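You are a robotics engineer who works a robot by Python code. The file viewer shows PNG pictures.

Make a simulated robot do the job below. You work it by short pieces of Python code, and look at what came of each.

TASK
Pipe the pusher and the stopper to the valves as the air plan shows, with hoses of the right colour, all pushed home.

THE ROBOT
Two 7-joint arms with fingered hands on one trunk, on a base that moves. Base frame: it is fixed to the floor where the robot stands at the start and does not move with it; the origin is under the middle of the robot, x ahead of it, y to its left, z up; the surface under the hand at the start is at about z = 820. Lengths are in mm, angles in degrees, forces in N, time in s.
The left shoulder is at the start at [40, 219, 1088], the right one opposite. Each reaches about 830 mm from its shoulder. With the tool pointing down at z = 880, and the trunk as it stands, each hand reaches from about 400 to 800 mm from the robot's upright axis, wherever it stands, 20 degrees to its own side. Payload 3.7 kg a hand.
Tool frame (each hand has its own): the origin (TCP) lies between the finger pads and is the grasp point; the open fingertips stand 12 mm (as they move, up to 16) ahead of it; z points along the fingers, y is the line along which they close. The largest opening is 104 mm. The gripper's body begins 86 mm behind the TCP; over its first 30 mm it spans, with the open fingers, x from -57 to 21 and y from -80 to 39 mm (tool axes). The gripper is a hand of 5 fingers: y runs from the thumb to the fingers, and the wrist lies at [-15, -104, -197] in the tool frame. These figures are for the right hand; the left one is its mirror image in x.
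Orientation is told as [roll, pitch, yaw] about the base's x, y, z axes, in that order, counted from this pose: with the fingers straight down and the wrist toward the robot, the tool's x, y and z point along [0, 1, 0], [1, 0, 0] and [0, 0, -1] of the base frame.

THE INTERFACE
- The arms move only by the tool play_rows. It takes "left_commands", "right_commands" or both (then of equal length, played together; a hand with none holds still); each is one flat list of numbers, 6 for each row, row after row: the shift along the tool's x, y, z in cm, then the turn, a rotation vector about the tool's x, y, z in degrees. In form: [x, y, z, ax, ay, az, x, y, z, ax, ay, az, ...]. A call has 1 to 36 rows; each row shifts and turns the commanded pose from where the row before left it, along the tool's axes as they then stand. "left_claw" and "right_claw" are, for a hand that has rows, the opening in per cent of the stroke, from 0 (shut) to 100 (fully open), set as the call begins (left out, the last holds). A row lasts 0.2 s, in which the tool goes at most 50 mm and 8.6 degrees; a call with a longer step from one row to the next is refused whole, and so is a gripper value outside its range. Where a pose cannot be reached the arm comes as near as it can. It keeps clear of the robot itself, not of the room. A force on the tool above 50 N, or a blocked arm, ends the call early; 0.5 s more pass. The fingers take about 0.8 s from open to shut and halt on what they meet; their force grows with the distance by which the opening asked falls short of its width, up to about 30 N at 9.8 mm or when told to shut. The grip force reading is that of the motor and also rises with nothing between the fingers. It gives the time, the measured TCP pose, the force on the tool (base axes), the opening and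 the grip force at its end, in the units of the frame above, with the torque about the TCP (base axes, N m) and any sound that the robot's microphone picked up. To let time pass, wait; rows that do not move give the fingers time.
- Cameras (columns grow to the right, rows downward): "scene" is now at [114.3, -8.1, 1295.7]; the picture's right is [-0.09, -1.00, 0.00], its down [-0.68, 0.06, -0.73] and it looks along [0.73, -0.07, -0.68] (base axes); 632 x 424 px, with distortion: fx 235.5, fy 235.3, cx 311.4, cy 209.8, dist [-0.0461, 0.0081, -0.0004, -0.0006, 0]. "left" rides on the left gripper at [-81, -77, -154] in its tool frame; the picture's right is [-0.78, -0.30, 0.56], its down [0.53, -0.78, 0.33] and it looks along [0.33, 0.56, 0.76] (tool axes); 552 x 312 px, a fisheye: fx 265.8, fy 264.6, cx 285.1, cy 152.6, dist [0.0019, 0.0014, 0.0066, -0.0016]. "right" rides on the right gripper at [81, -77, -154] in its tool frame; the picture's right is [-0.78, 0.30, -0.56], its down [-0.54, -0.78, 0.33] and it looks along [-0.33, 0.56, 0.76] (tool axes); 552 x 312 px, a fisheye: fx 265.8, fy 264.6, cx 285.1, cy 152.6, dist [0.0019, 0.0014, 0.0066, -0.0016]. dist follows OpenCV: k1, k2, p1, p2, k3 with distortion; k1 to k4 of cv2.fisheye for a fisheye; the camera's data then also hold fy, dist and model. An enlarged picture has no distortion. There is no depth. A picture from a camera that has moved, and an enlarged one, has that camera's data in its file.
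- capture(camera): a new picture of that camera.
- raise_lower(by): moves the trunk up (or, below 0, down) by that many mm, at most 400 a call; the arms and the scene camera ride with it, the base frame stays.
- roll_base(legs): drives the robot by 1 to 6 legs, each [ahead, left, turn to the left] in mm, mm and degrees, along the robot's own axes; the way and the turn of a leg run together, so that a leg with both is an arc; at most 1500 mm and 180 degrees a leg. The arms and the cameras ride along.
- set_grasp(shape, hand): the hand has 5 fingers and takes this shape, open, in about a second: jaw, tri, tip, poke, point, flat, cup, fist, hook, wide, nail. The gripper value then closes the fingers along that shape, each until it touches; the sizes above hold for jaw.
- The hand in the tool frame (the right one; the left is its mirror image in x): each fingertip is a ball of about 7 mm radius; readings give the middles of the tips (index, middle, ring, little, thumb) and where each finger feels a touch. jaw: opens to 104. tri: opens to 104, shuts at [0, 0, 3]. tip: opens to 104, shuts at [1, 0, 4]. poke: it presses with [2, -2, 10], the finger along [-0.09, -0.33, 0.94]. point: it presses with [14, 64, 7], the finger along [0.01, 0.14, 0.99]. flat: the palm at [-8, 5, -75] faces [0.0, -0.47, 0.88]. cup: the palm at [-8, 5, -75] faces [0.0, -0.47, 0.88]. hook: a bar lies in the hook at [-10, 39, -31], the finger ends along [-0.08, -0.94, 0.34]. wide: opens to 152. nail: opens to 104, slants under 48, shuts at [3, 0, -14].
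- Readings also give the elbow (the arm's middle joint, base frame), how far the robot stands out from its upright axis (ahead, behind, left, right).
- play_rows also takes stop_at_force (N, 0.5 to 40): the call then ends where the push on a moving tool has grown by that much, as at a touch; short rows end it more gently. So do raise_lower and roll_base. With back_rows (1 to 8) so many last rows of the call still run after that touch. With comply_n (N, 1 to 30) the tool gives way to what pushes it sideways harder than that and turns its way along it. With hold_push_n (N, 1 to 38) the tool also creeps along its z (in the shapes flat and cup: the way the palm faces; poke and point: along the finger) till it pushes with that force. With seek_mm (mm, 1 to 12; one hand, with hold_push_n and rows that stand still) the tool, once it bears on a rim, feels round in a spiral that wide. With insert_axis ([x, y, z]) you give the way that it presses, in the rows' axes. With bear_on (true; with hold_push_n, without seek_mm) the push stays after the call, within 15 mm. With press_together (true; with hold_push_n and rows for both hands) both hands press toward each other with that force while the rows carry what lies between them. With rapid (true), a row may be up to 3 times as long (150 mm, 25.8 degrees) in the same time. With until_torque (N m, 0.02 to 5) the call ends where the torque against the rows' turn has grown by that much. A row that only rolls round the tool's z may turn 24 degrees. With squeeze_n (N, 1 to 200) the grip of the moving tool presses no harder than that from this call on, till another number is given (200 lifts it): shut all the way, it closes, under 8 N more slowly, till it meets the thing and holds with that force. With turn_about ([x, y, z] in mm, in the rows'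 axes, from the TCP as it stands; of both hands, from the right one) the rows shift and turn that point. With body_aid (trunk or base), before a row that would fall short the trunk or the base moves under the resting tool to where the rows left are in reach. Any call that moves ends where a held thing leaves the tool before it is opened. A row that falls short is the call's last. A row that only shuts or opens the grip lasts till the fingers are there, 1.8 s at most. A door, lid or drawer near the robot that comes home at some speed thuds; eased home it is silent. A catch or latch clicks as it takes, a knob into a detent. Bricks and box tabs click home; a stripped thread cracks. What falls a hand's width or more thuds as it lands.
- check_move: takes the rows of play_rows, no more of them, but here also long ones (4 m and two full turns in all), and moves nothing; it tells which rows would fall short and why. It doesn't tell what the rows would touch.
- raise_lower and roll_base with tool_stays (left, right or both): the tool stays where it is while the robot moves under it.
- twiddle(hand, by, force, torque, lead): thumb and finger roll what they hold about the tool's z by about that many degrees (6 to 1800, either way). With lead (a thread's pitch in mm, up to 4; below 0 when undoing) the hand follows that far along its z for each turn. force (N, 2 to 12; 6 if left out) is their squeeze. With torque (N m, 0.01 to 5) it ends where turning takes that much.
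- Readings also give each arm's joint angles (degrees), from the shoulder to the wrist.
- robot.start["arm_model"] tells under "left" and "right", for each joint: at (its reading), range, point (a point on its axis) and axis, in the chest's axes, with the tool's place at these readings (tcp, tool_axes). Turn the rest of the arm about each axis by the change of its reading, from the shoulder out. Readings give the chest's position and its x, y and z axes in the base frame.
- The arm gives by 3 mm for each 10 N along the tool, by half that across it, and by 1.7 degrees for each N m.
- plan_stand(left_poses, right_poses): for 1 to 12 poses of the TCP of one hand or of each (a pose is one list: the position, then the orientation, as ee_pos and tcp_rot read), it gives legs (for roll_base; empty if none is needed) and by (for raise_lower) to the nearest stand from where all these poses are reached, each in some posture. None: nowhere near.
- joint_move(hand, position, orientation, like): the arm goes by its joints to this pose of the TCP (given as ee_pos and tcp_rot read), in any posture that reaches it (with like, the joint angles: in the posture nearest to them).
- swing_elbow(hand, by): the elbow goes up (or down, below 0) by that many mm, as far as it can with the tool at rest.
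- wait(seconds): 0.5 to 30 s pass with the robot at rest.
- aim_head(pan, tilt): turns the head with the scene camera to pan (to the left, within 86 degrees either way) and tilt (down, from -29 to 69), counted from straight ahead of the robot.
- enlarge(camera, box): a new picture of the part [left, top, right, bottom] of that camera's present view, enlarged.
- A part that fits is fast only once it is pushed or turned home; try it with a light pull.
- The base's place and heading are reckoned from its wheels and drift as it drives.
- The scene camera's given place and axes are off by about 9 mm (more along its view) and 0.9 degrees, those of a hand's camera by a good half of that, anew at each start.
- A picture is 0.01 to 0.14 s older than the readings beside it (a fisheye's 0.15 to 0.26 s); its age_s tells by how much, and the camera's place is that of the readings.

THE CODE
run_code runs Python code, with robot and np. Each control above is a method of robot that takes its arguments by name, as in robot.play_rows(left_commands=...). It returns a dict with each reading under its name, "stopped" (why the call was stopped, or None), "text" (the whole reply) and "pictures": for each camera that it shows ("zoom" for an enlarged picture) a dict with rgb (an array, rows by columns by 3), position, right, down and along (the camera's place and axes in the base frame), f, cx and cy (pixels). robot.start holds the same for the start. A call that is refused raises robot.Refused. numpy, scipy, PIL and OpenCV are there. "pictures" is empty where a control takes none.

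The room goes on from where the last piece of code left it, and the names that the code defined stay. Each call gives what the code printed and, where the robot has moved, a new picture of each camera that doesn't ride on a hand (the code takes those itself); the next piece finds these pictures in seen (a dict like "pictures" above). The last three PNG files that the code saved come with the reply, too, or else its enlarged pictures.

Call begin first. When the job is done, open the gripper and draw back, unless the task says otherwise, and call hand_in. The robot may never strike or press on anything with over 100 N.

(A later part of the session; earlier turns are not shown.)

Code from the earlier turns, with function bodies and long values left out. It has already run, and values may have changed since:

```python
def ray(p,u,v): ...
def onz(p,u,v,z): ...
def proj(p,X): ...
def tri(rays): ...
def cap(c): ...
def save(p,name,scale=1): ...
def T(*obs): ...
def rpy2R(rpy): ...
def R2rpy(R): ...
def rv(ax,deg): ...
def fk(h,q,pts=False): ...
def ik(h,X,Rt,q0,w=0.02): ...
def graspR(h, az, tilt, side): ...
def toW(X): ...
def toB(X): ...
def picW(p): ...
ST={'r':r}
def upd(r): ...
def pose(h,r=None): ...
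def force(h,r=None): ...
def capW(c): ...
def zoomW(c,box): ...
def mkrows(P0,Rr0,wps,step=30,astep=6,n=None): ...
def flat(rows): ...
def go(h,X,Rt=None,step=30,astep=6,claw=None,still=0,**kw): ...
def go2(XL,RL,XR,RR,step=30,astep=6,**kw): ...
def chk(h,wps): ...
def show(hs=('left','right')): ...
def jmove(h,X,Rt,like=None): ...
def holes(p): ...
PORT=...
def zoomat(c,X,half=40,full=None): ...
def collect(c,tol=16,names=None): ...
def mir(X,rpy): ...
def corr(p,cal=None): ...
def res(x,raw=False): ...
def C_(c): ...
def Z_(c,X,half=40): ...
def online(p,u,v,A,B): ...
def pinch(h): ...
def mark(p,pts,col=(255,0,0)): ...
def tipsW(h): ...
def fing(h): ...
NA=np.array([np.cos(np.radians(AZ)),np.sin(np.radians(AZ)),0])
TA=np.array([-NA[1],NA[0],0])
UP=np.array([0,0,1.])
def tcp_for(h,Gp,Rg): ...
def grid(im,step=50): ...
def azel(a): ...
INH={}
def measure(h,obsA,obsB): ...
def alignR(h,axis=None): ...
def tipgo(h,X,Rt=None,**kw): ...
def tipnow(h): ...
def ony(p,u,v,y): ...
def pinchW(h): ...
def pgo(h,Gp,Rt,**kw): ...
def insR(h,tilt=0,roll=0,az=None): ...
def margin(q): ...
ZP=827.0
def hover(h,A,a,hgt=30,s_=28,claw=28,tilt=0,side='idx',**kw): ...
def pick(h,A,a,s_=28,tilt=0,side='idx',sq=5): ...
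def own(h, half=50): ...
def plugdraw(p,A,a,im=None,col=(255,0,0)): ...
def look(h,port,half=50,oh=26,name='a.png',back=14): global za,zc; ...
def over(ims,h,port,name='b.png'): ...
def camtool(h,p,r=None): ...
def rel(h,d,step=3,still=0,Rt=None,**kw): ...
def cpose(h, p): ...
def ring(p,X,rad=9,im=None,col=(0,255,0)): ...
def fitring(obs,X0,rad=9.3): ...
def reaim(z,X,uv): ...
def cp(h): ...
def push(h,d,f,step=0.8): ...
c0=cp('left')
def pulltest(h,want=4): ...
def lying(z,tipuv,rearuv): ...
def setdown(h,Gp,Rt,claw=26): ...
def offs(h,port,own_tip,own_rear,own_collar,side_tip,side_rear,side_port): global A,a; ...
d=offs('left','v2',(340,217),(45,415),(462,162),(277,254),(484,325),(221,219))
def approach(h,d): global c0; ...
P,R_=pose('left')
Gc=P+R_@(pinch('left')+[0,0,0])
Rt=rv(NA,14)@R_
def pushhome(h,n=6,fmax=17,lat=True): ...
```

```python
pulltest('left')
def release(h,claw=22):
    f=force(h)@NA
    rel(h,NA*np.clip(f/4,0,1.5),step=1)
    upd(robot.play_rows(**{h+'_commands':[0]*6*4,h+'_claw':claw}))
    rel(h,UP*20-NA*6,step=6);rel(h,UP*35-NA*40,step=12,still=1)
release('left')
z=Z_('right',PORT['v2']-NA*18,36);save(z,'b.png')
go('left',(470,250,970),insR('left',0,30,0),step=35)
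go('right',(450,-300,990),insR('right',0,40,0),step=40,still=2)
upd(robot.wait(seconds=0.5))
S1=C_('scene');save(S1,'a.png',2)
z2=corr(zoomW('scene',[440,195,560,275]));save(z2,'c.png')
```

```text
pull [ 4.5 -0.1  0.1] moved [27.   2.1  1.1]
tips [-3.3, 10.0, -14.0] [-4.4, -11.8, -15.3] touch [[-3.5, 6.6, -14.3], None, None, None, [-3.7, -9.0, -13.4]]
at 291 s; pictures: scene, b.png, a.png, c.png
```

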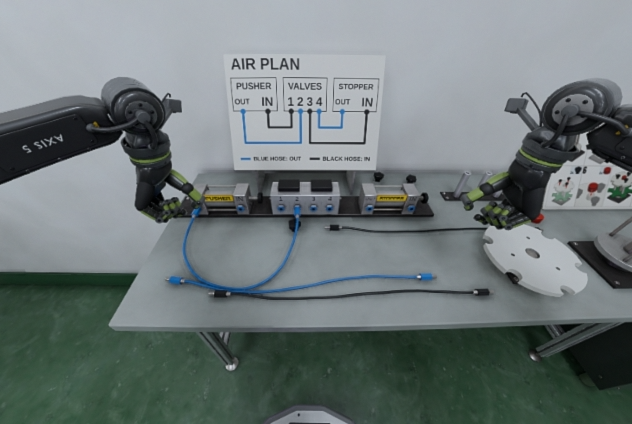

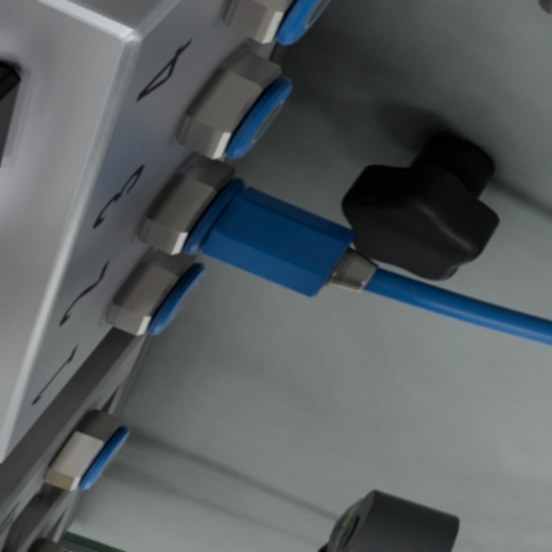

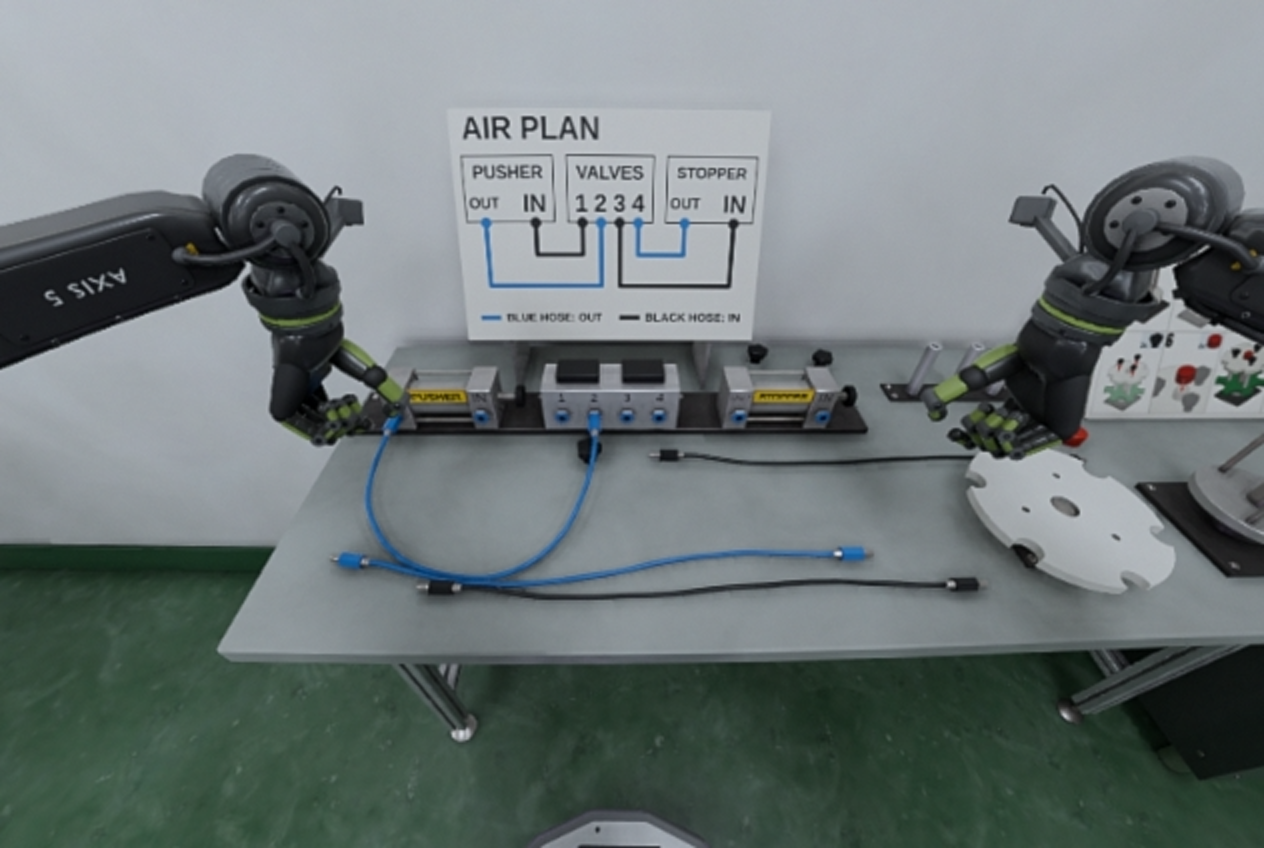

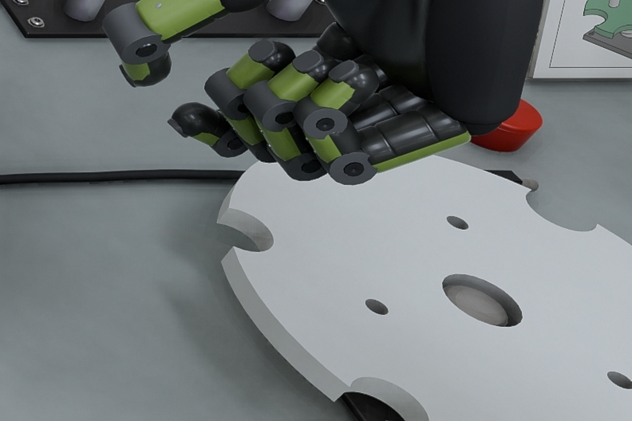

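```python
z2=Z_('scene',(563,-64,827),30);save(z2,'a.png')
upd(robot.set_grasp(shape='poke',hand='right'));print(ST['r']['right_fingertips'])
Rp=rpy2R([0,-25,0])
print(Rp[:,2], chk('right',[((480,-120,950),Rp),((575,-76,835),Rp),((500,-76,835),Rp)]))
go('right',(480,-120,950),Rp,step=35,still=2);show(['right'])
```

```text
[[2.1, 3.7, 3.8], [-9.4, -4.3, -44.6], [-25.2, -7.2, -52.8], [-38.7, -8.3, -55.9], [10.9, -0.7, -37.4]]
[ 0.4  0.  -0.9] every row is in reach
right fingertips at the last pose, as now bent (base frame): [[620.0, 123.0, 831.0], [590.0, 121.0, 872.0], [580.0, 107.0, 877.0], [572.0, 95.0, 880.0], [601.0, 137.0, 866.0]]
right [ 480.1 -119.6  948.2] rpy [ -0.4 -24.8   0.2] F [-0.2  0.1  0. ] w 0.1 gf 0.0 q [114.4, 39.9, -117.4, 134.3, -147.6, 79.5, -72.5]
at 297 s; pictures: scene, a.png
```

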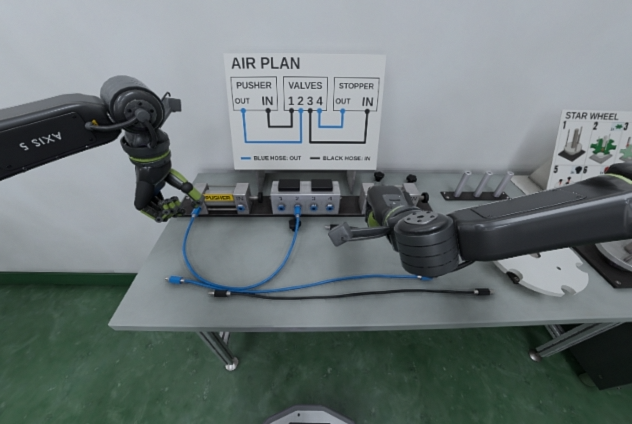

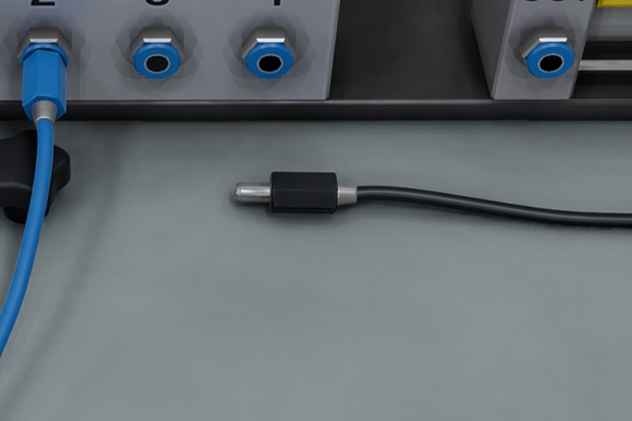

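```python
A,a=lying(z2,(236,192),(357,193));print('plate edge',onz(z2,300,121,820))
FT=np.array([2.1,3.7,3.8])
G=A-a*33+np.array([22,0,0]);print(G)
go('right',G+UP*45-Rp@FT,Rp,step=15,still=1)
r=go('right',G+UP*12-Rp@FT,Rp,step=4,stop_at_force=2)
if not r['stopped']: r=go('right',G-UP*3-Rp@FT,Rp,step=1.5,stop_at_force=2)
P,R_=pose('right');print('tip',P+R_@FT,ST['r'].get('right_touch'))
save(C_('right'),'a.png',1.5);save(Z_('right',G,60),'b.png')
```

```text
tip [570.5 -32.5 827. ] rear [570.9 -80.7 827. ] len 48.2 az 90.5
plate edge [619.3 -61.7 820. ]
[592.8 -66.1 827. ]
STOPPED: stopped in row 10 (right hand): the force on the tool changed by as much as was asked; the commanded pose now lies on the row's line, as far along as the tool got
tip [592.6 -65.5 826.9] [[1.4, -1.4, 9.0], None, None, None, None]
at 304 s; pictures: scene, a.png, b.png
```

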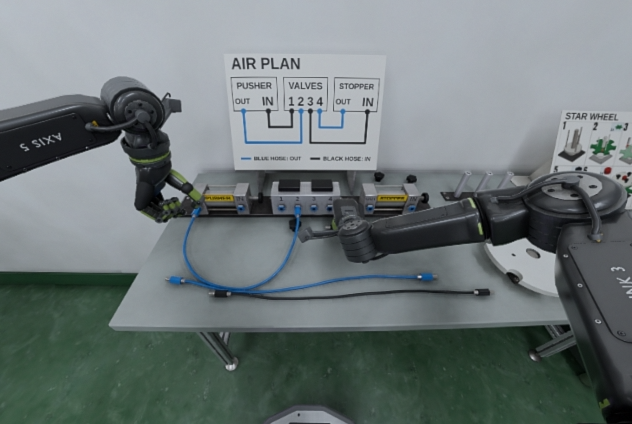

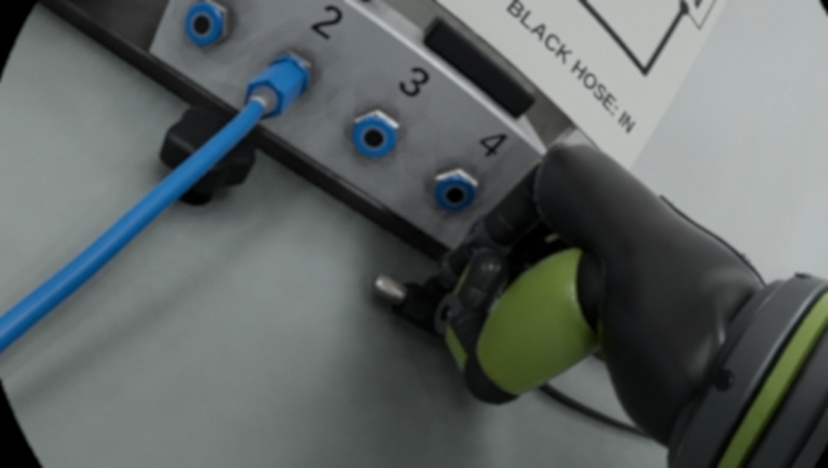

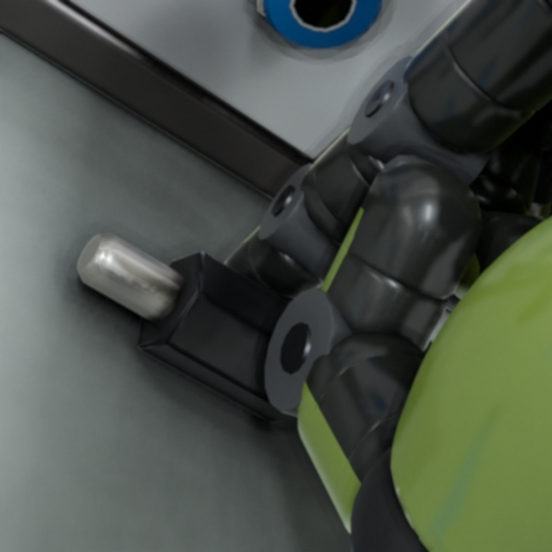

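```python
rel('right',[0,0,1.0],step=1)
r=rel('right',[-62,-4,0],step=4,stop_at_force=5)
rel('right',[4,0,50],step=12)
go('right',(450,-330,990),insR('right',0,10,30),step=40,still=2)
upd(robot.set_grasp(shape='nail',hand='right'))
upd(robot.play_rows(right_commands=[0]*6*4,right_claw=26))
z2=Z_('scene',(515,-64,827),30);save(z2,'a.png');save(C_('right'),'b.png',1.5)
```

```text
at 316 s; pictures: scene, a.png, b.png
```

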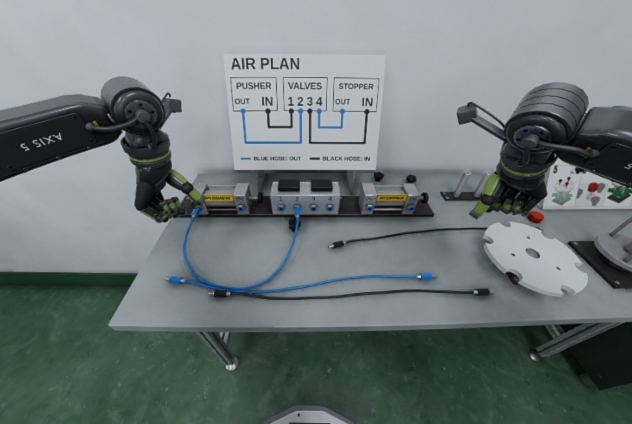

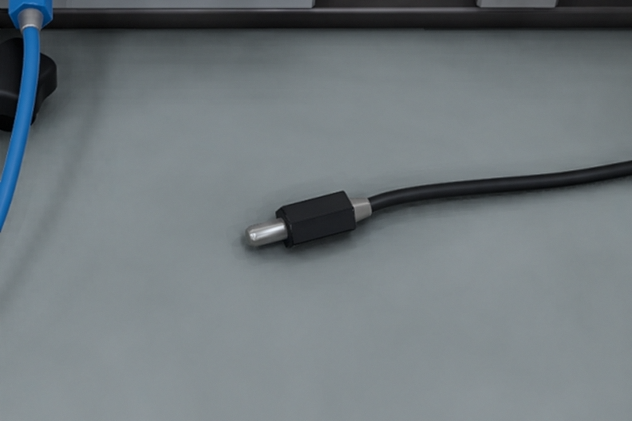

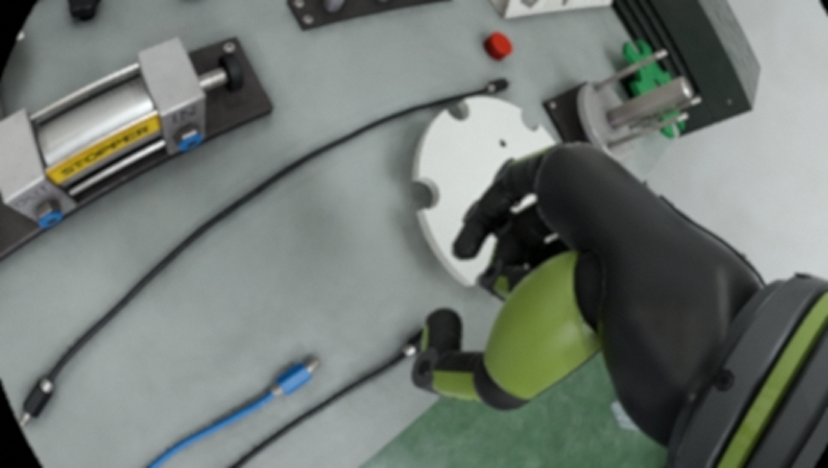

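```python
A,a=lying(z2,(248,236),(370,205))
go('right',(490,-130,930),graspR('right',80,0,'idx'),step=35)
za=hover('right',A,a,hgt=35,claw=26)
if za is not None: save(plugdraw(za,A,a),'a.png')
```

```text
tip [501.6 -39.4 827. ] rear [517.2 -85.8 827. ] len 49.0 az 108.6
right [511.9 -69.5 846.5] rpy [-0.3 -0.2 18.6] F [-0.  -0.   0.1] w 27.5 gf 0.0 q [98.9, 33.8, -109.8, 107.8, -123.8, 55.6, -110.1]
at 321 s; pictures: scene, a.png
```

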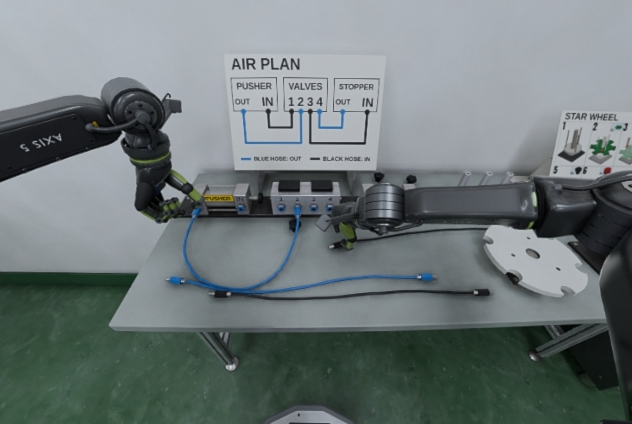

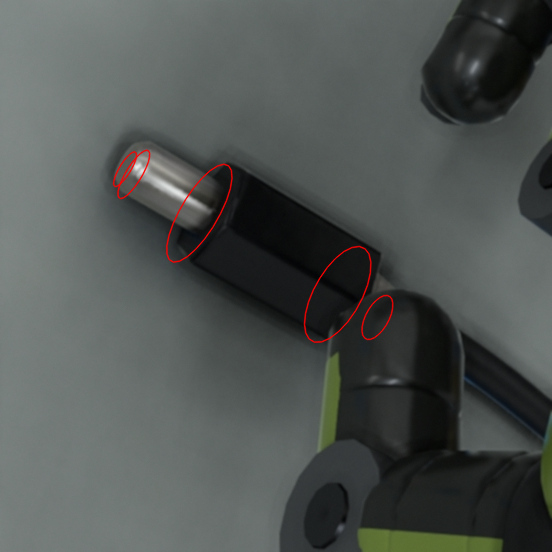

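```python
A2=onz(za,127,165,ZP);print(A2,A2-A)
A=A2-a*0.5
ok=pick('right',A,a,s_=28)
if ok:
    upd(robot.play_rows(right_commands=[0]*6*6,right_claw=0,squeeze_n=14));show(['right']);fing('right')
save(own('right'),'a.png')
```

```text
[502.6 -40.3 827. ] [0.7 0.1 0. ]
STOPPED: stopped in row 10 (right hand): the force on the tool changed by as much as was asked; the commanded pose now lies on the row's line, as far along as the tool got
touch: pinch [511.  -68.3 828.2] want [511.6 -67.3 827. ]
tips [2.1, 20.5, -13.7] [3.2, -20.8, -15.7] touch [[6.4, 16.1, -7.3], None, None, None, None]
[510.8 -68.4 828.2] [-0.2  0.7  2.7]
tips [2.1, 20.5, -13.7] [3.2, -20.8, -15.7] touch [[5.5, 17.6, -6.8], None, None, None, None]
shut [510.5 -68.1 828.2] 12.3 6.0
tips [3.8, 14.5, -14.6] [2.4, -15.2, -15.3] touch [[3.7, 10.5, -13.4], None, None, None, [2.0, -9.9, -13.5]]
lift [510.8 -67.9 836.5] 12.2 5.4
tips [3.8, 14.5, -14.6] [2.4, -15.2, -15.3] touch [[3.4, 8.0, -15.2], None, None, None, [2.9, -9.0, -14.7]]
right [512.3 -70.6 821.5] rpy [ 0.1 -0.2 18.6] F [ 0.2 -0.  -0.2] w 9.2 gf 13.8 q [96.1, 33.2, -111.6, 106.8, -127.8, 53.4, -107.8]
tips [4.3, 10.7, -13.9] [2.7, -14.5, -15.2] touch [[4.4, 7.1, -14.6], None, None, None, [3.4, -9.0, -12.5]]
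at 330 s; pictures: scene, a.png
```

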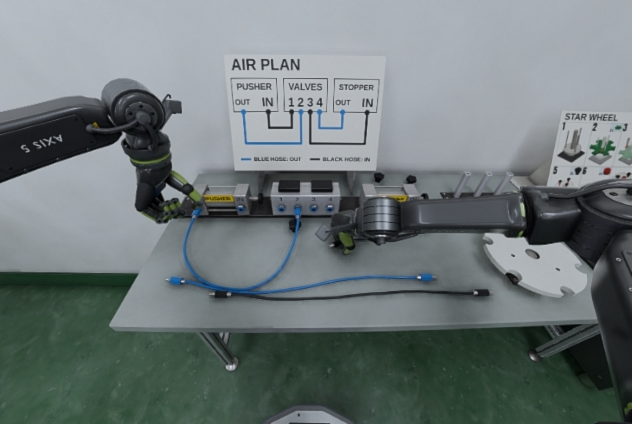

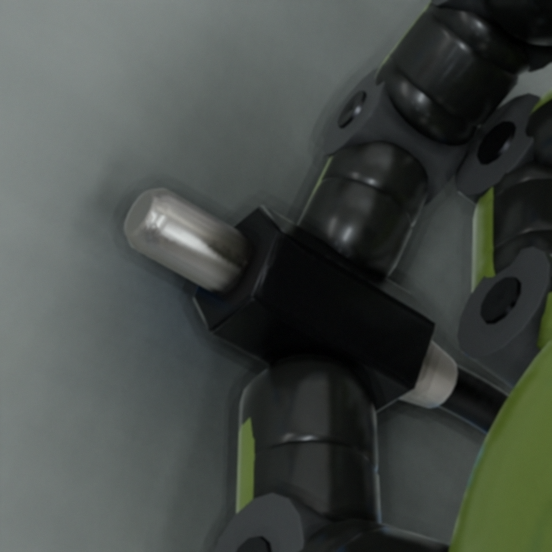

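```python
Rr=insR('right',0,35)
print(chk('right',[(tcp_for('right',(490,5,880),graspR('right',70,0,'idx')),graspR('right',70,0,'idx')),(tcp_for('right',(525,0,880),insR('right',0,20,20)),insR('right',0,20,20)),(tcp_for('right',PORT['v3']-NA*10,Rr),Rr)]))
pgo('right',(500,-55,865),graspR('right',100,0,'idx'),step=10)
pgo('right',(490,5,880),graspR('right',70,0,'idx'),step=10,astep=4,stop_at_force=4)
pgo('right',(525,0,880),insR('right',0,25,15),step=10,astep=4)
pgo('right',PORT['v3']-NA*43+UP*4,Rr,step=8,astep=4)
pgo('right',PORT['v3']-NA*43-UP*1.5,Rr,step=4,still=1)
Lo=insR('left',0,72,0)
go('left',(490,215,925),Lo,step=40,still=2)
upd(robot.wait(seconds=0.5));show();fing('right')
ims=look('right','v3',back=24,oh=36);save(C_('left'),'c.png',1.5)
```

```text
every row is in reach
right fingertips at the last pose, as now bent (base frame): [[727.0, 156.0, 857.0], [711.0, 146.0, 901.0], [694.0, 149.0, 908.0], [682.0, 150.0, 913.0], [732.0, 175.0, 873.0]]
left [491.5 213.3 924.3] rpy [-0.3 72.1 89.9] F [0.1 0.1 0.1] w 23.4 gf 0.1 q [92.1, 62.2, -93.8, 91.0, -57.4, 71.9, -66.6]
right [559.    6.4 852.5] rpy [ -0.1  34.8 -88.9] F [-0.1  0.1 -0.1] w 9.4 gf 14.1 q [86.9, 8.9, -87.8, 63.4, -94.8, 91.8, -36.8]
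tips [2.6, 10.1, -14.0] [3.2, -14.4, -14.9] touch [[2.8, 6.0, -14.7], None, None, None, [3.2, -9.5, -14.7]]
at 346 s; pictures: scene, a.png, c.png
```

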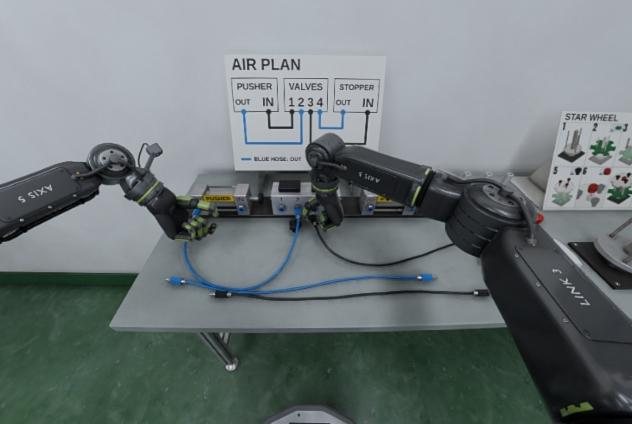

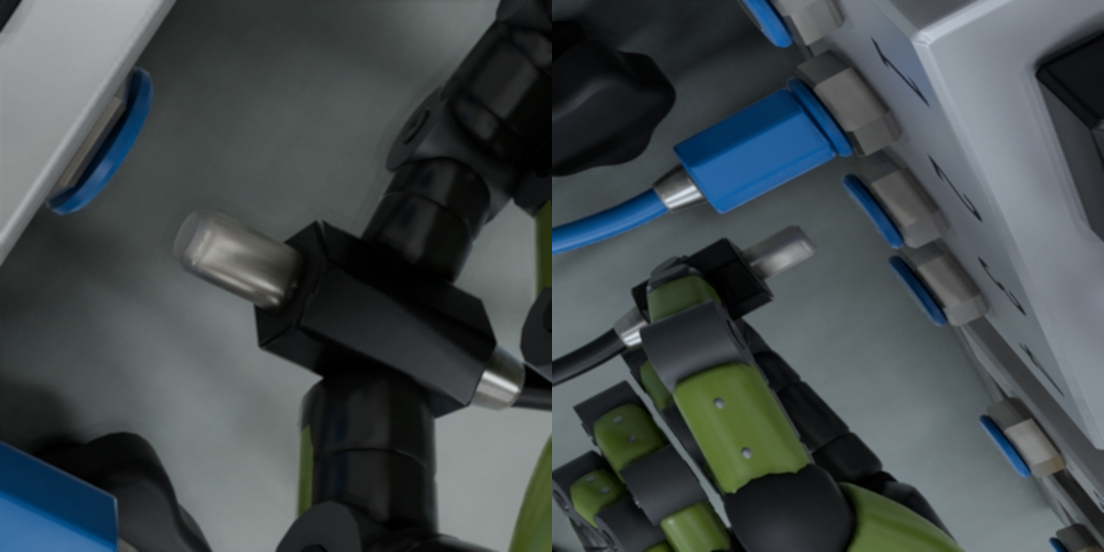

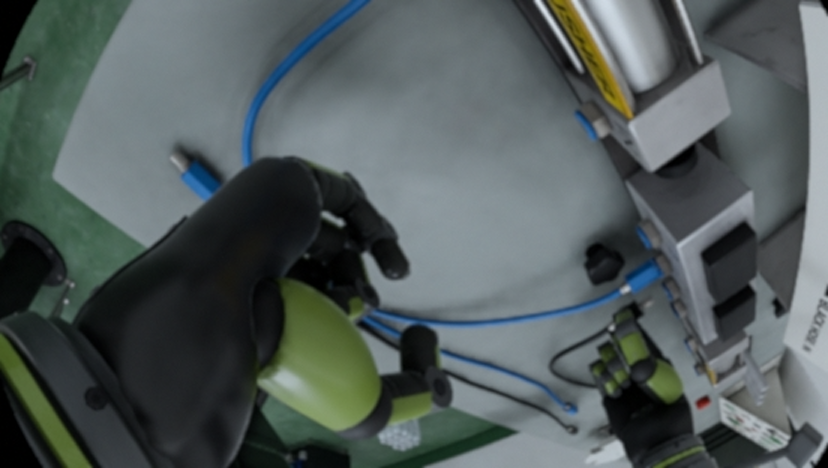

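```python
d=offs('right','v3',(185,236),(516,386),(98,141),(257,240),(69,335),(318,212))
```

```text
pred own [105.  162.1] pred side [315.7 214.8]
reaim deg 0.9
reaim deg 0.12
tip [591.2   3.5 865.9] [0.4 0.4] rear [542.5  -3.2 864.9] [1.2 1.2] len 49.2 az,el (7.8, 1.2) in hand [ 32.1  -4.8 -13.1] [ 99. -11.   5.]
tip-port (n,t,z) [-13.8   3.9   1.5]
at 346 s; pictures: a.png
```

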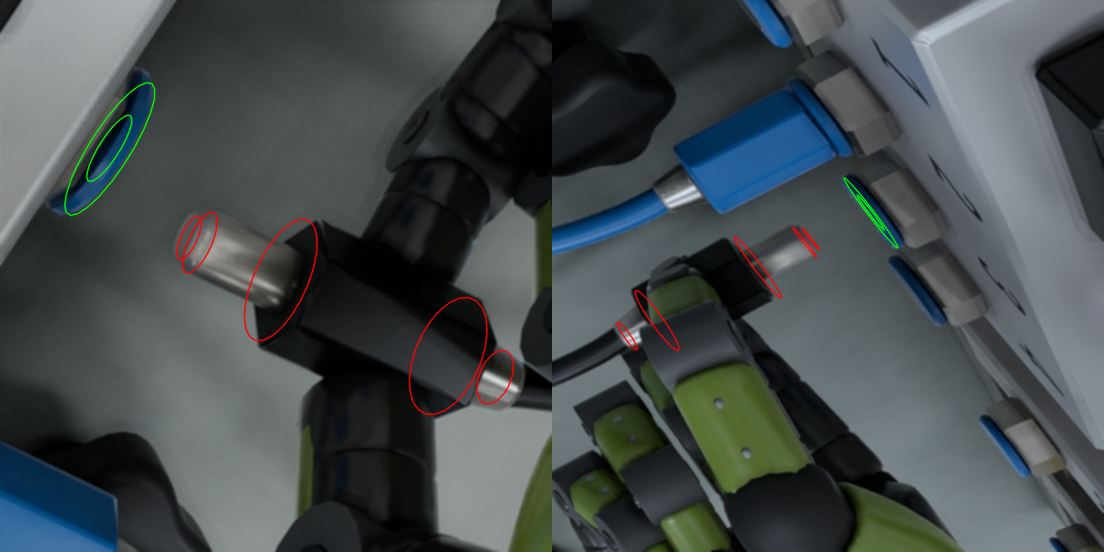

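```python
def adjust(h,d,daz=0,dele=0,stand=8):
    P,R_=pose(h);tip=P+R_@INH[h][0]
    Rt=rv(UP,daz)@rv(TA,-dele)@R_
    tgt=tip+NA*(-d[0]-stand)-TA*d[1]-UP*d[2]
    go(h,tgt-Rt@INH[h][0],Rt,step=3,astep=1.5,still=3)
adjust('right',d,daz=-5,stand=9);show(['right']);fing('right')
ims=look('right','v3',back=22,oh=36)
```

```text
right [564.4   5.8 850. ] rpy [ -0.3  34.9 -93.8] F [ 0.2 -0.1 -0.5] w 9.5 gf 13.9 q [86.7, 8.3, -87.7, 61.9, -94.7, 91.9, -33.1]
tips [4.1, 9.7, -15.8] [3.2, -14.4, -14.9] touch [[3.2, 5.3, -15.3], None, None, None, [2.6, -9.0, -15.2]]
at 349 s; pictures: scene, a.png
```

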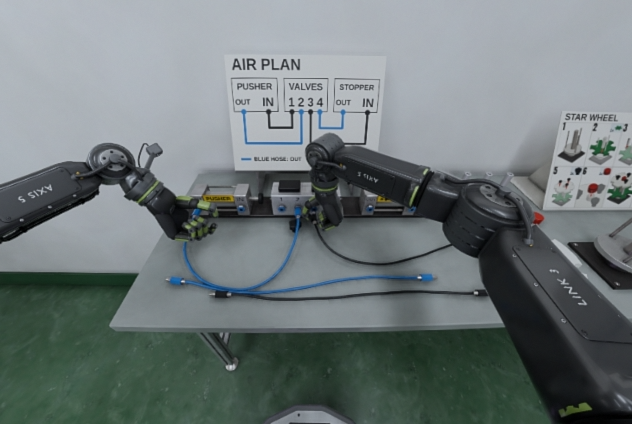

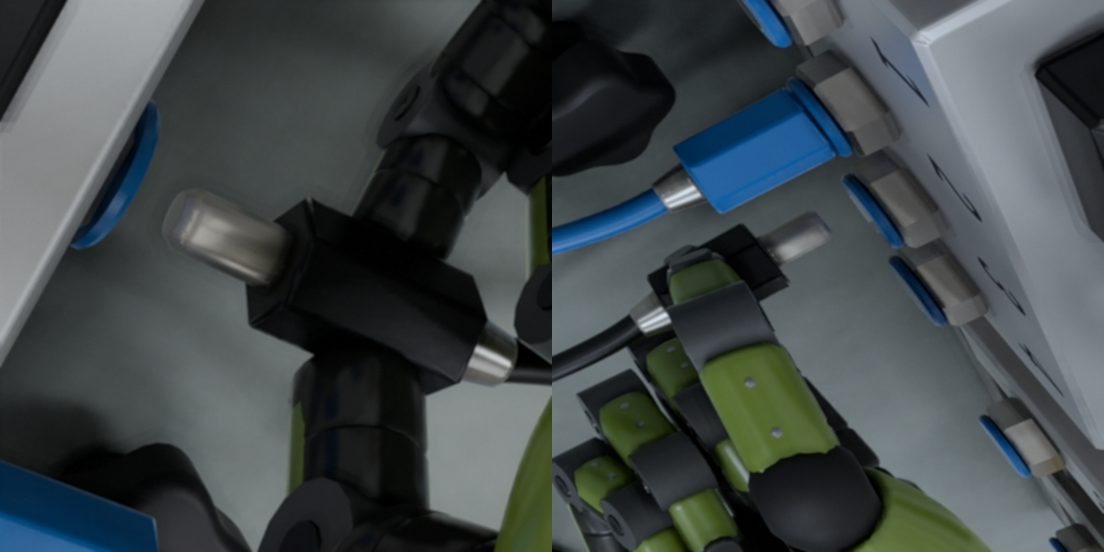

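```python
d=offs('right','v3',(176,215),(508,364),(107,174),(272,225),(86,321),(318,212))
if abs(d[1])<3 and abs(d[2])<3:
    approach('right',d)
    ims=look('right','v3',back=20,oh=36,name='b.png')
```

```text
pred own [108.9 182.5] pred side [315.2 214.5]
reaim deg 0.35
reaim deg 0.13
tip [595.8   0.5 862.7] [0.3 0.3] rear [547.6  -2.5 863.9] [1.4 1.4] len 48.4 az,el (3.7, -1.4) in hand [ 31.6  -4.7 -12.4] [99. -9.  9.]
tip-port (n,t,z) [-9.2  0.8 -1.7]
STOPPED: stopped in row 10 (right hand): the force on the tool changed by as much as was asked; the commanded pose now lies on the row's line, as far along as the tool got
moved [12.6 -1.8  0.2] depth 3.3 F [-1.2  0.3  0.2]
tips [3.0, 10.9, -13.8] [2.1, -13.1, -16.3] touch [[2.5, 7.3, -14.1], None, None, None, [3.2, -8.2, -15.6]]
at 357 s; pictures: scene, a.png, b.png
```

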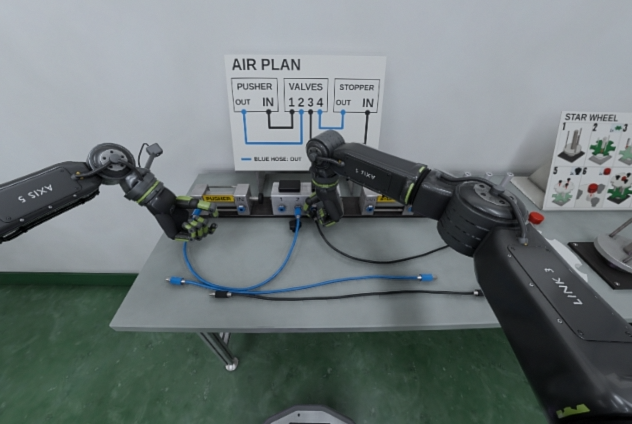

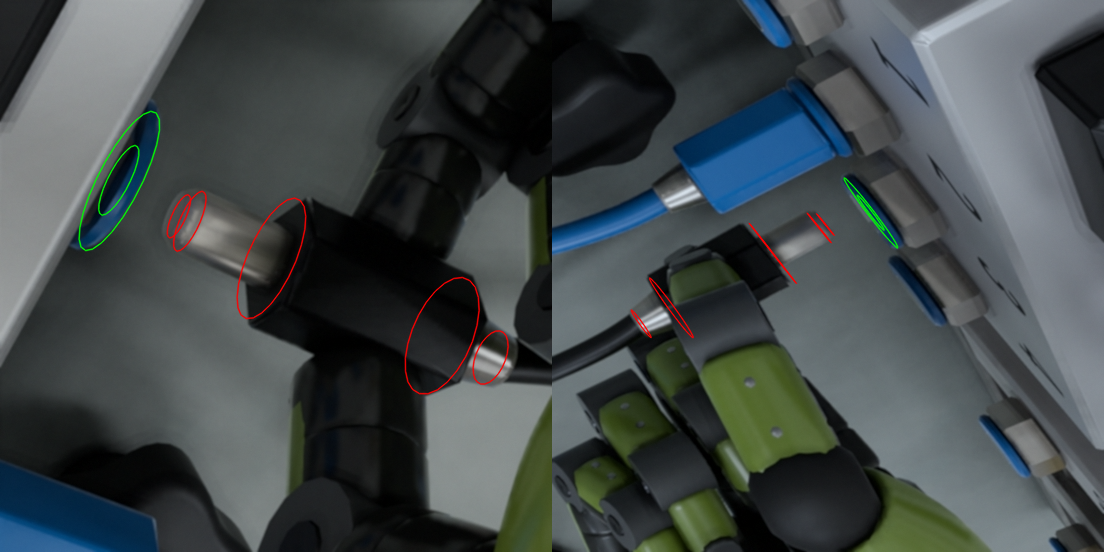

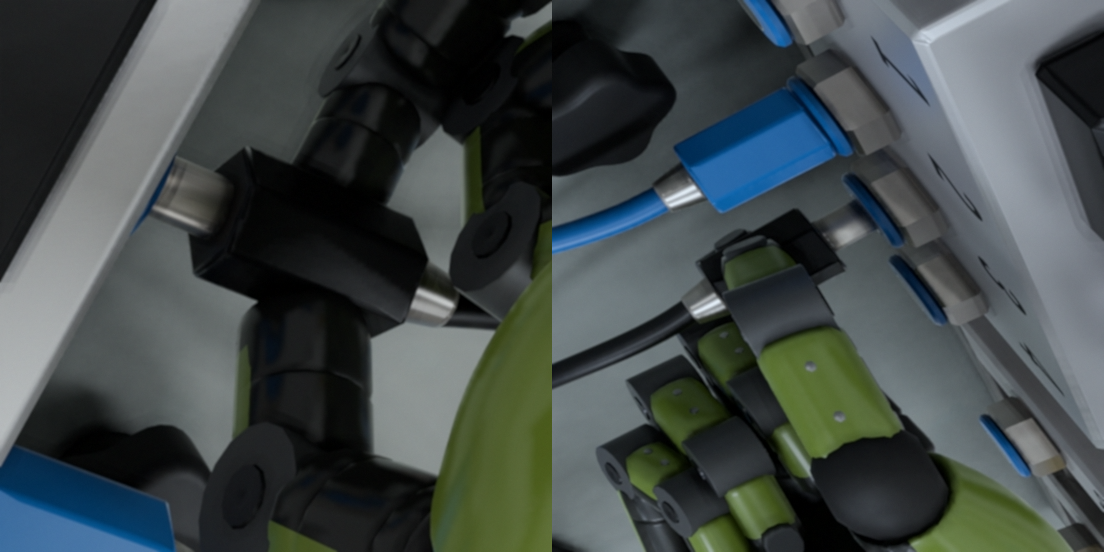

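```python
r=push('right',NA*4+TA*0.8,6)
upd(robot.play_rows(right_commands=[0]*6*4,right_claw=0,squeeze_n=22));fing('right')
def pushhome(h,n=7,fmax=17,lat=True):
    snap=0
    for i in range(n):
        f=force(h);side=(TA*np.clip(f@TA,-2,2)+UP*np.clip(f[2],-2,2))*0.15 if lat else 0
        r=rel(h,NA*(2.0 if not snap else 1.2)+side,step=0.8,stop_at_force=9)
        r2=upd(robot.play_rows(**{h+'_commands':[0]*6*3}))
        snd=[l for l in (r['text']+'\n'+r2['text']).split('\n') if 'heard' in l.lower()]
        print('moved',cp(h)-c0,'F',force(h),'w',ST['r'][h+'_gripper_width'],ST['r'][h+'_gripper_force'],snd)
        if snap: break
        if any('snap' in s_ or 'click' in s_ for s_ in snd): snap=1
        if -force(h)@NA>fmax: break
    fing(h);return snap
snap=pushhome('right')
ims=look('right','v3',back=20,oh=36)
```

```text
moved [17.6 -2.1  1. ] F [-4.1 -0.9 -0.2] w 9.7 13.9 []
tips [3.0, 10.9, -13.8] [2.8, -13.0, -15.4] touch [[2.2, 6.9, -15.4], None, None, None, [2.9, -7.7, -15.0]]
tips [5.0, 11.3, -13.5] [2.8, -13.0, -15.4] touch [[4.2, 7.5, -14.6], None, None, None, [3.4, -8.7, -16.2]]
moved [17.5 -1.1  0.5] F [-7.4 -1.2 -0.7] w 8.9 22.0 []
moved [18.7 -1.3  1.1] F [-10.1  -1.3  -0.6] w 8.8 22.4 []
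moved [18.9 -0.4  1.3] F [-11.5  -1.5  -0.3] w 8.8 22.0 []
moved [19.2  0.   0.7] F [-14.4  -1.   -0.3] w 8.6 22.0 []
moved [22.5  2.   1.6] F [-11.7  -0.2  -0.4] w 8.6 21.7 ['heard: snap']
moved [22.9  2.1  1.6] F [-14.   -0.6  -0.7] w 8.6 22.0 []
tips [3.6, 11.3, -14.6] [2.8, -13.0, -15.4] touch [[4.1, 6.2, -13.9], None, None, None, [3.5, -8.3, -15.1]]
at 370 s; pictures: scene, a.png
```

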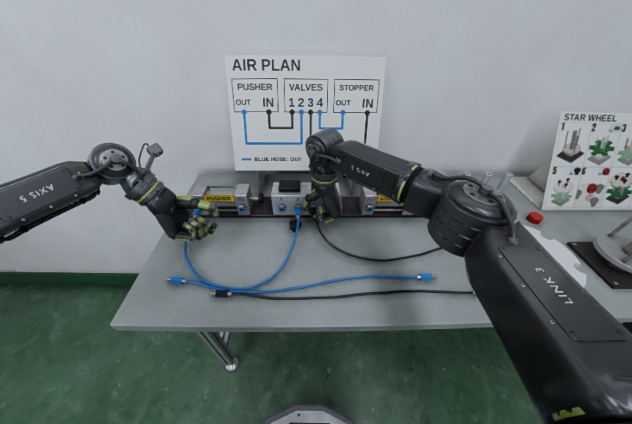

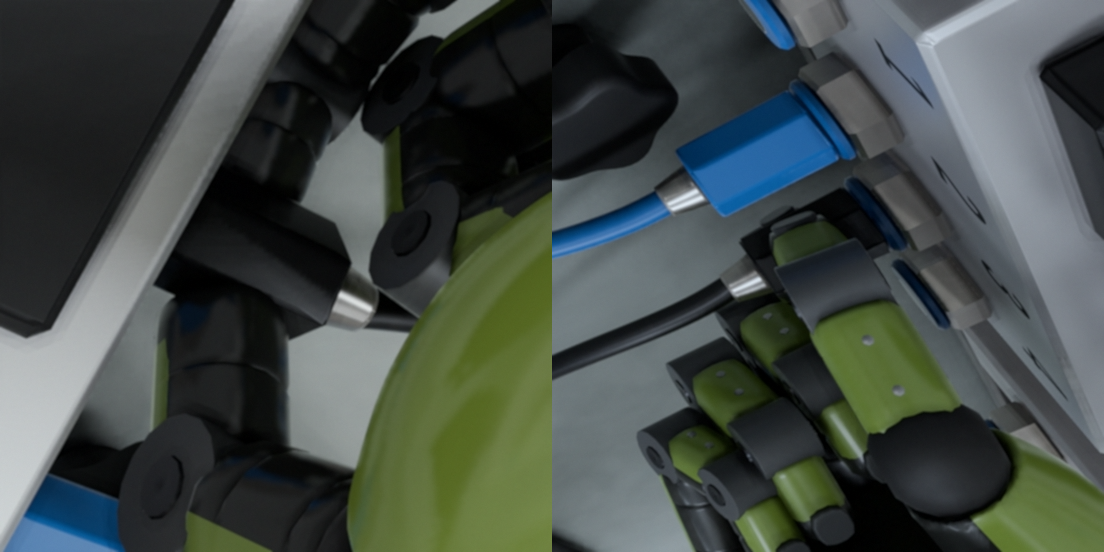

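```python
def release(h,claw=22):
    f=force(h)@NA
    rel(h,NA*np.clip(f/4,0,1.5),step=1)
    upd(robot.play_rows(**{h+'_commands':[0]*6*4,h+'_claw':claw}))
    zt=pose(h)[1][:,2]
    rel(h,-zt*22-NA*5,step=6);rel(h,UP*40-NA*40,step=12,still=1)
pulltest('right')
release('right')
z=Z_('left',PORT['v3']-NA*18,36);save(z,'b.png')
go('left',(450,300,990),insR('left',0,40,0),step=35)
go('right',(430,-330,1000),insR('right',0,10,20),step=40,still=2)
upd(robot.wait(seconds=0.5))
save(C_('right'),'a.png',1.5)
z2=corr(zoomW('scene',[420,195,540,275]));save(z2,'c.png')
```

```text
pull [ 4.4  1.6 -0.2] moved [20.7 -0.3  1. ]
tips [4.1, 10.1, -14.7] [5.2, -14.3, -14.4] touch [[4.0, 6.2, -14.0], None, None, None, [5.0, -9.2, -15.5]]
at 385 s; pictures: scene, b.png, a.png, c.png
```

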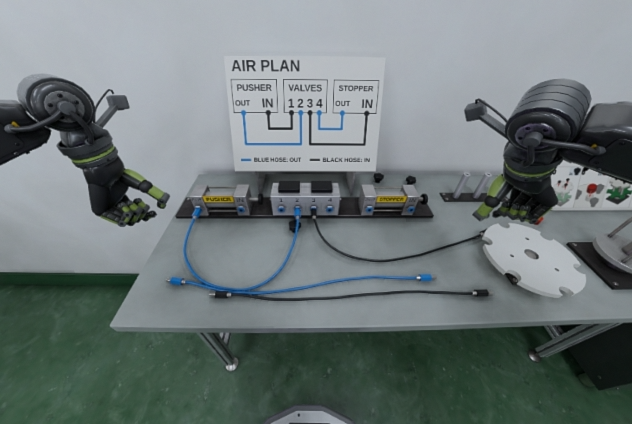

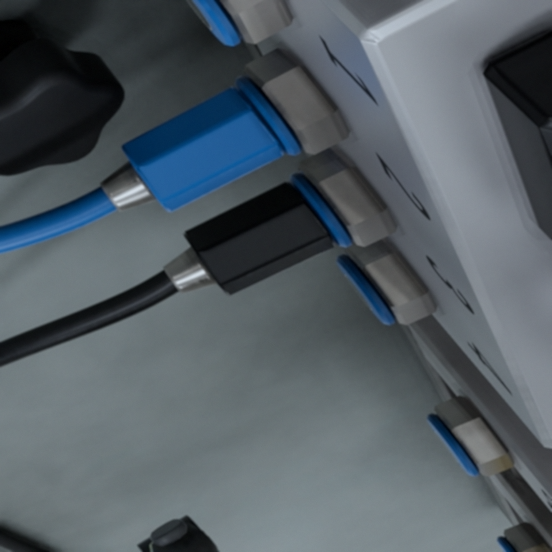

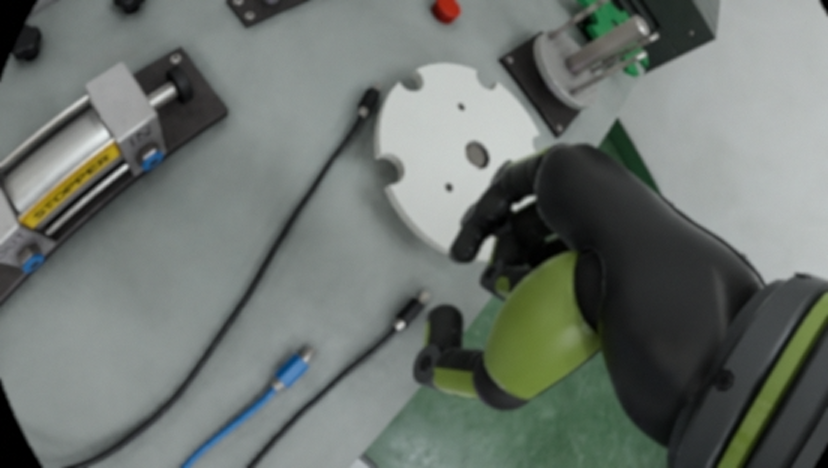

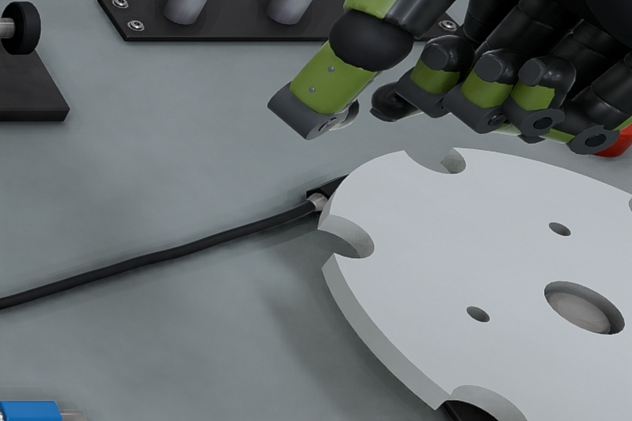

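```python
p1=onz(z2,20,296,823);p2=onz(z2,160,255,823);p3=onz(z2,310,206,826);print(p1,p2,p3)
SD=C_('scene');print('disc centre',onz(z2,585,307,849),'rim',onz(z2,322,268,849),onz(z2,350,176,849))
hd=(p2-p1)/np.linalg.norm(p2-p1);Gh=p1+hd*25;print(Gh,azel(hd))
Rg=graspR('right',azel(-hd)[0],0,'idx')
print(chk('right',[(tcp_for('right',Gh+UP*40,Rg),Rg),(tcp_for('right',Gh+[0,130,5],Rg),Rg)]))
go('right',tcp_for('right',Gh+UP*110,Rg),Rg,step=30,claw=18)
go('right',tcp_for('right',Gh+UP*45,Rg),Rg,step=20,still=3)
za=Z_('right',Gh,70);save(mark(za,[Gh,p1,p2]),'a.png');save(C_('right'),'b.png',1.5)
```

```text
[ 490.6 -286.9  823. ] [ 519.6 -373.3  823. ] [ 554.4 -472.4  826. ]
disc centre [ 468.5 -550.6  849. ] rim [ 490.8 -432.2  849. ] [ 556.  -483.7  849. ]
[ 498.5 -310.6  823. ] (-71.4, 0.0)
every row is in reach
right fingertips at the last pose, as now bent (base frame): [[599.0, 25.0, 828.0], [576.0, 13.0, 862.0], [573.0, -3.0, 869.0], [572.0, -14.0, 876.0], [561.0, 25.0, 829.0]]
at 390 s; pictures: scene, a.png, b.png
```

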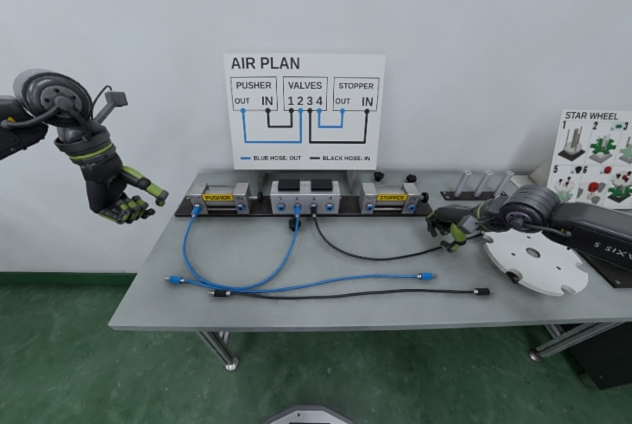

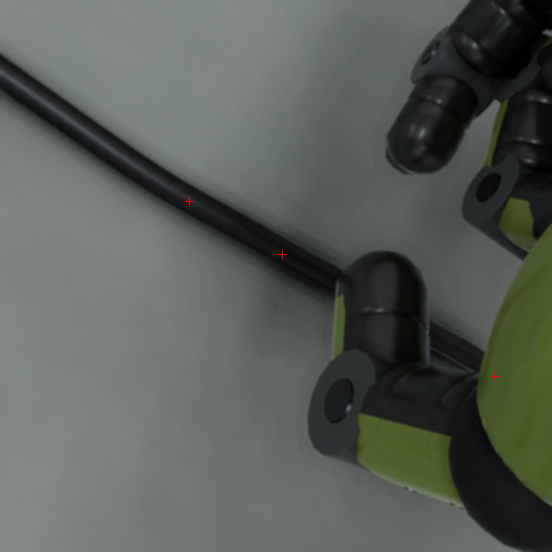

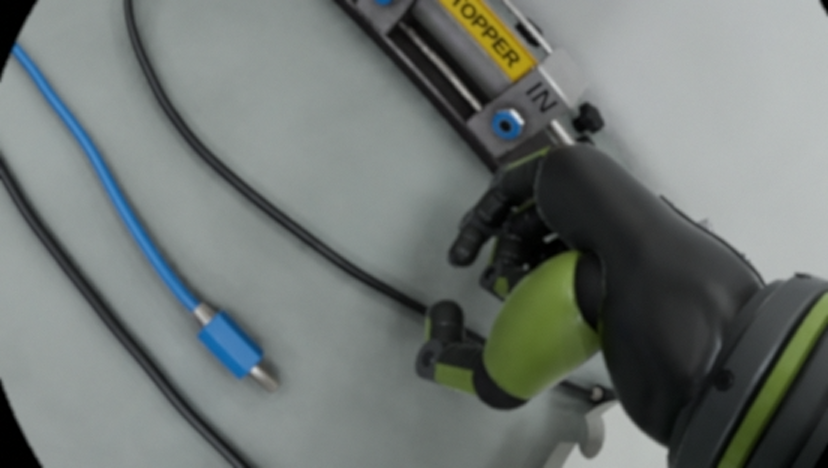

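```python
Xg=tcp_for('right',np.array([Gh[0],Gh[1],827.]),Rg)
go('right',Xg+UP*8,Rg,step=8,still=1)
r=go('right',Xg-UP*4,Rg,step=1.5,stop_at_force=2);print(pinchW('right'));fing('right')
upd(robot.play_rows(right_commands=[0]*6*8,right_claw=0,squeeze_n=5,hold_push_n=3))
print(ST['r']['right_gripper_width'],ST['r']['right_gripper_force']);fing('right')
rel('right',UP*8,step=4,still=1);fing('right')
i1=own('right')
r=rel('right',[-12,60,2],step=8,stop_at_force=4)
if not r['stopped']: r=rel('right',[0,75,0],step=8,stop_at_force=4)
fing('right');i2=own('right');save(np.hstack([i1['rgb'],i2['rgb']]),'a.png')
```

```text
STOPPED: stopped in row 8 (right hand): the force on the tool changed by as much as was asked; the commanded pose now lies on the row's line, as far along as the tool got
[ 498.5 -309.5  826.6]
tips [2.7, 15.5, -13.7] [3.1, -17.3, -14.9] touch [[6.1, 12.2, -6.9], None, None, None, None]
0.2 5.3
tips [5.4, 5.1, -13.4] [3.2, -10.0, -14.0] touch [[8.3, 8.2, -6.0], None, None, None, [-1.1, -5.6, -5.5]]
tips [5.4, 5.1, -13.4] [3.2, -10.0, -14.0] touch None
tips [5.4, 5.1, -13.4] [3.2, -10.0, -14.0] touch None
at 404 s; pictures: scene, a.png
```

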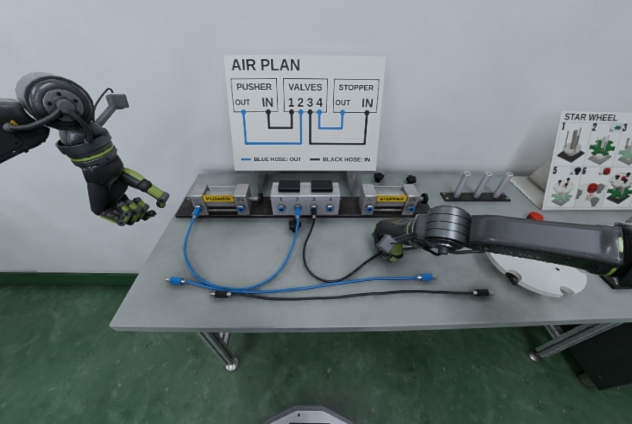

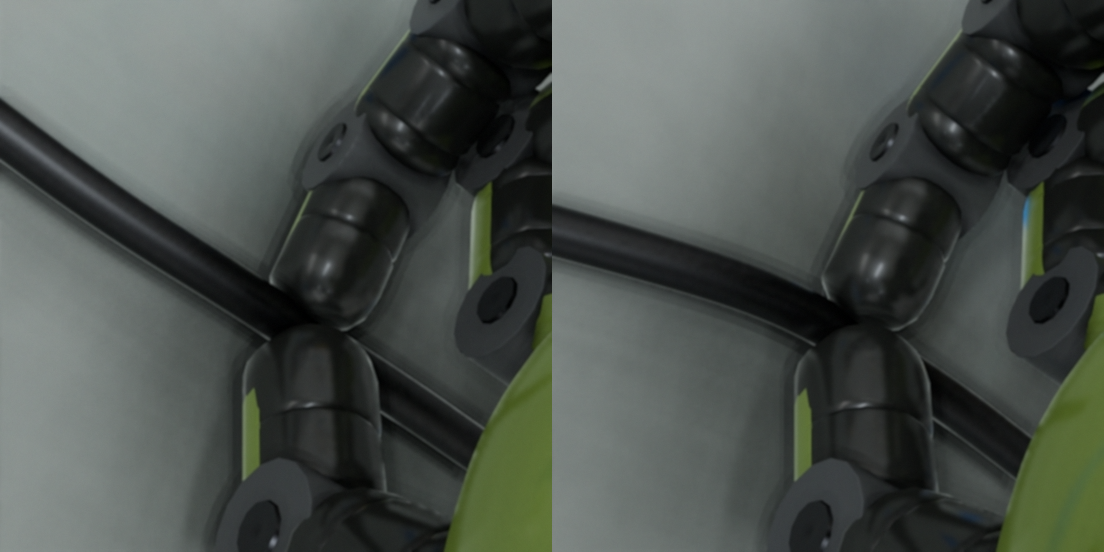

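```python
rel('right',-UP*7,step=2,stop_at_force=2)
upd(robot.play_rows(right_commands=[0]*6*4,right_claw=26))
rel('right',UP*50,step=12)
go('right',(430,-330,1000),insR('right',0,10,-10),step=35,still=2)
upd(robot.wait(seconds=0.5))
z2=Z_('scene',(525,-350,827),30);save(z2,'a.png');save(C_('right'),'b.png',1.5)
```

```text
at 413 s; pictures: scene, a.png, b.png
```

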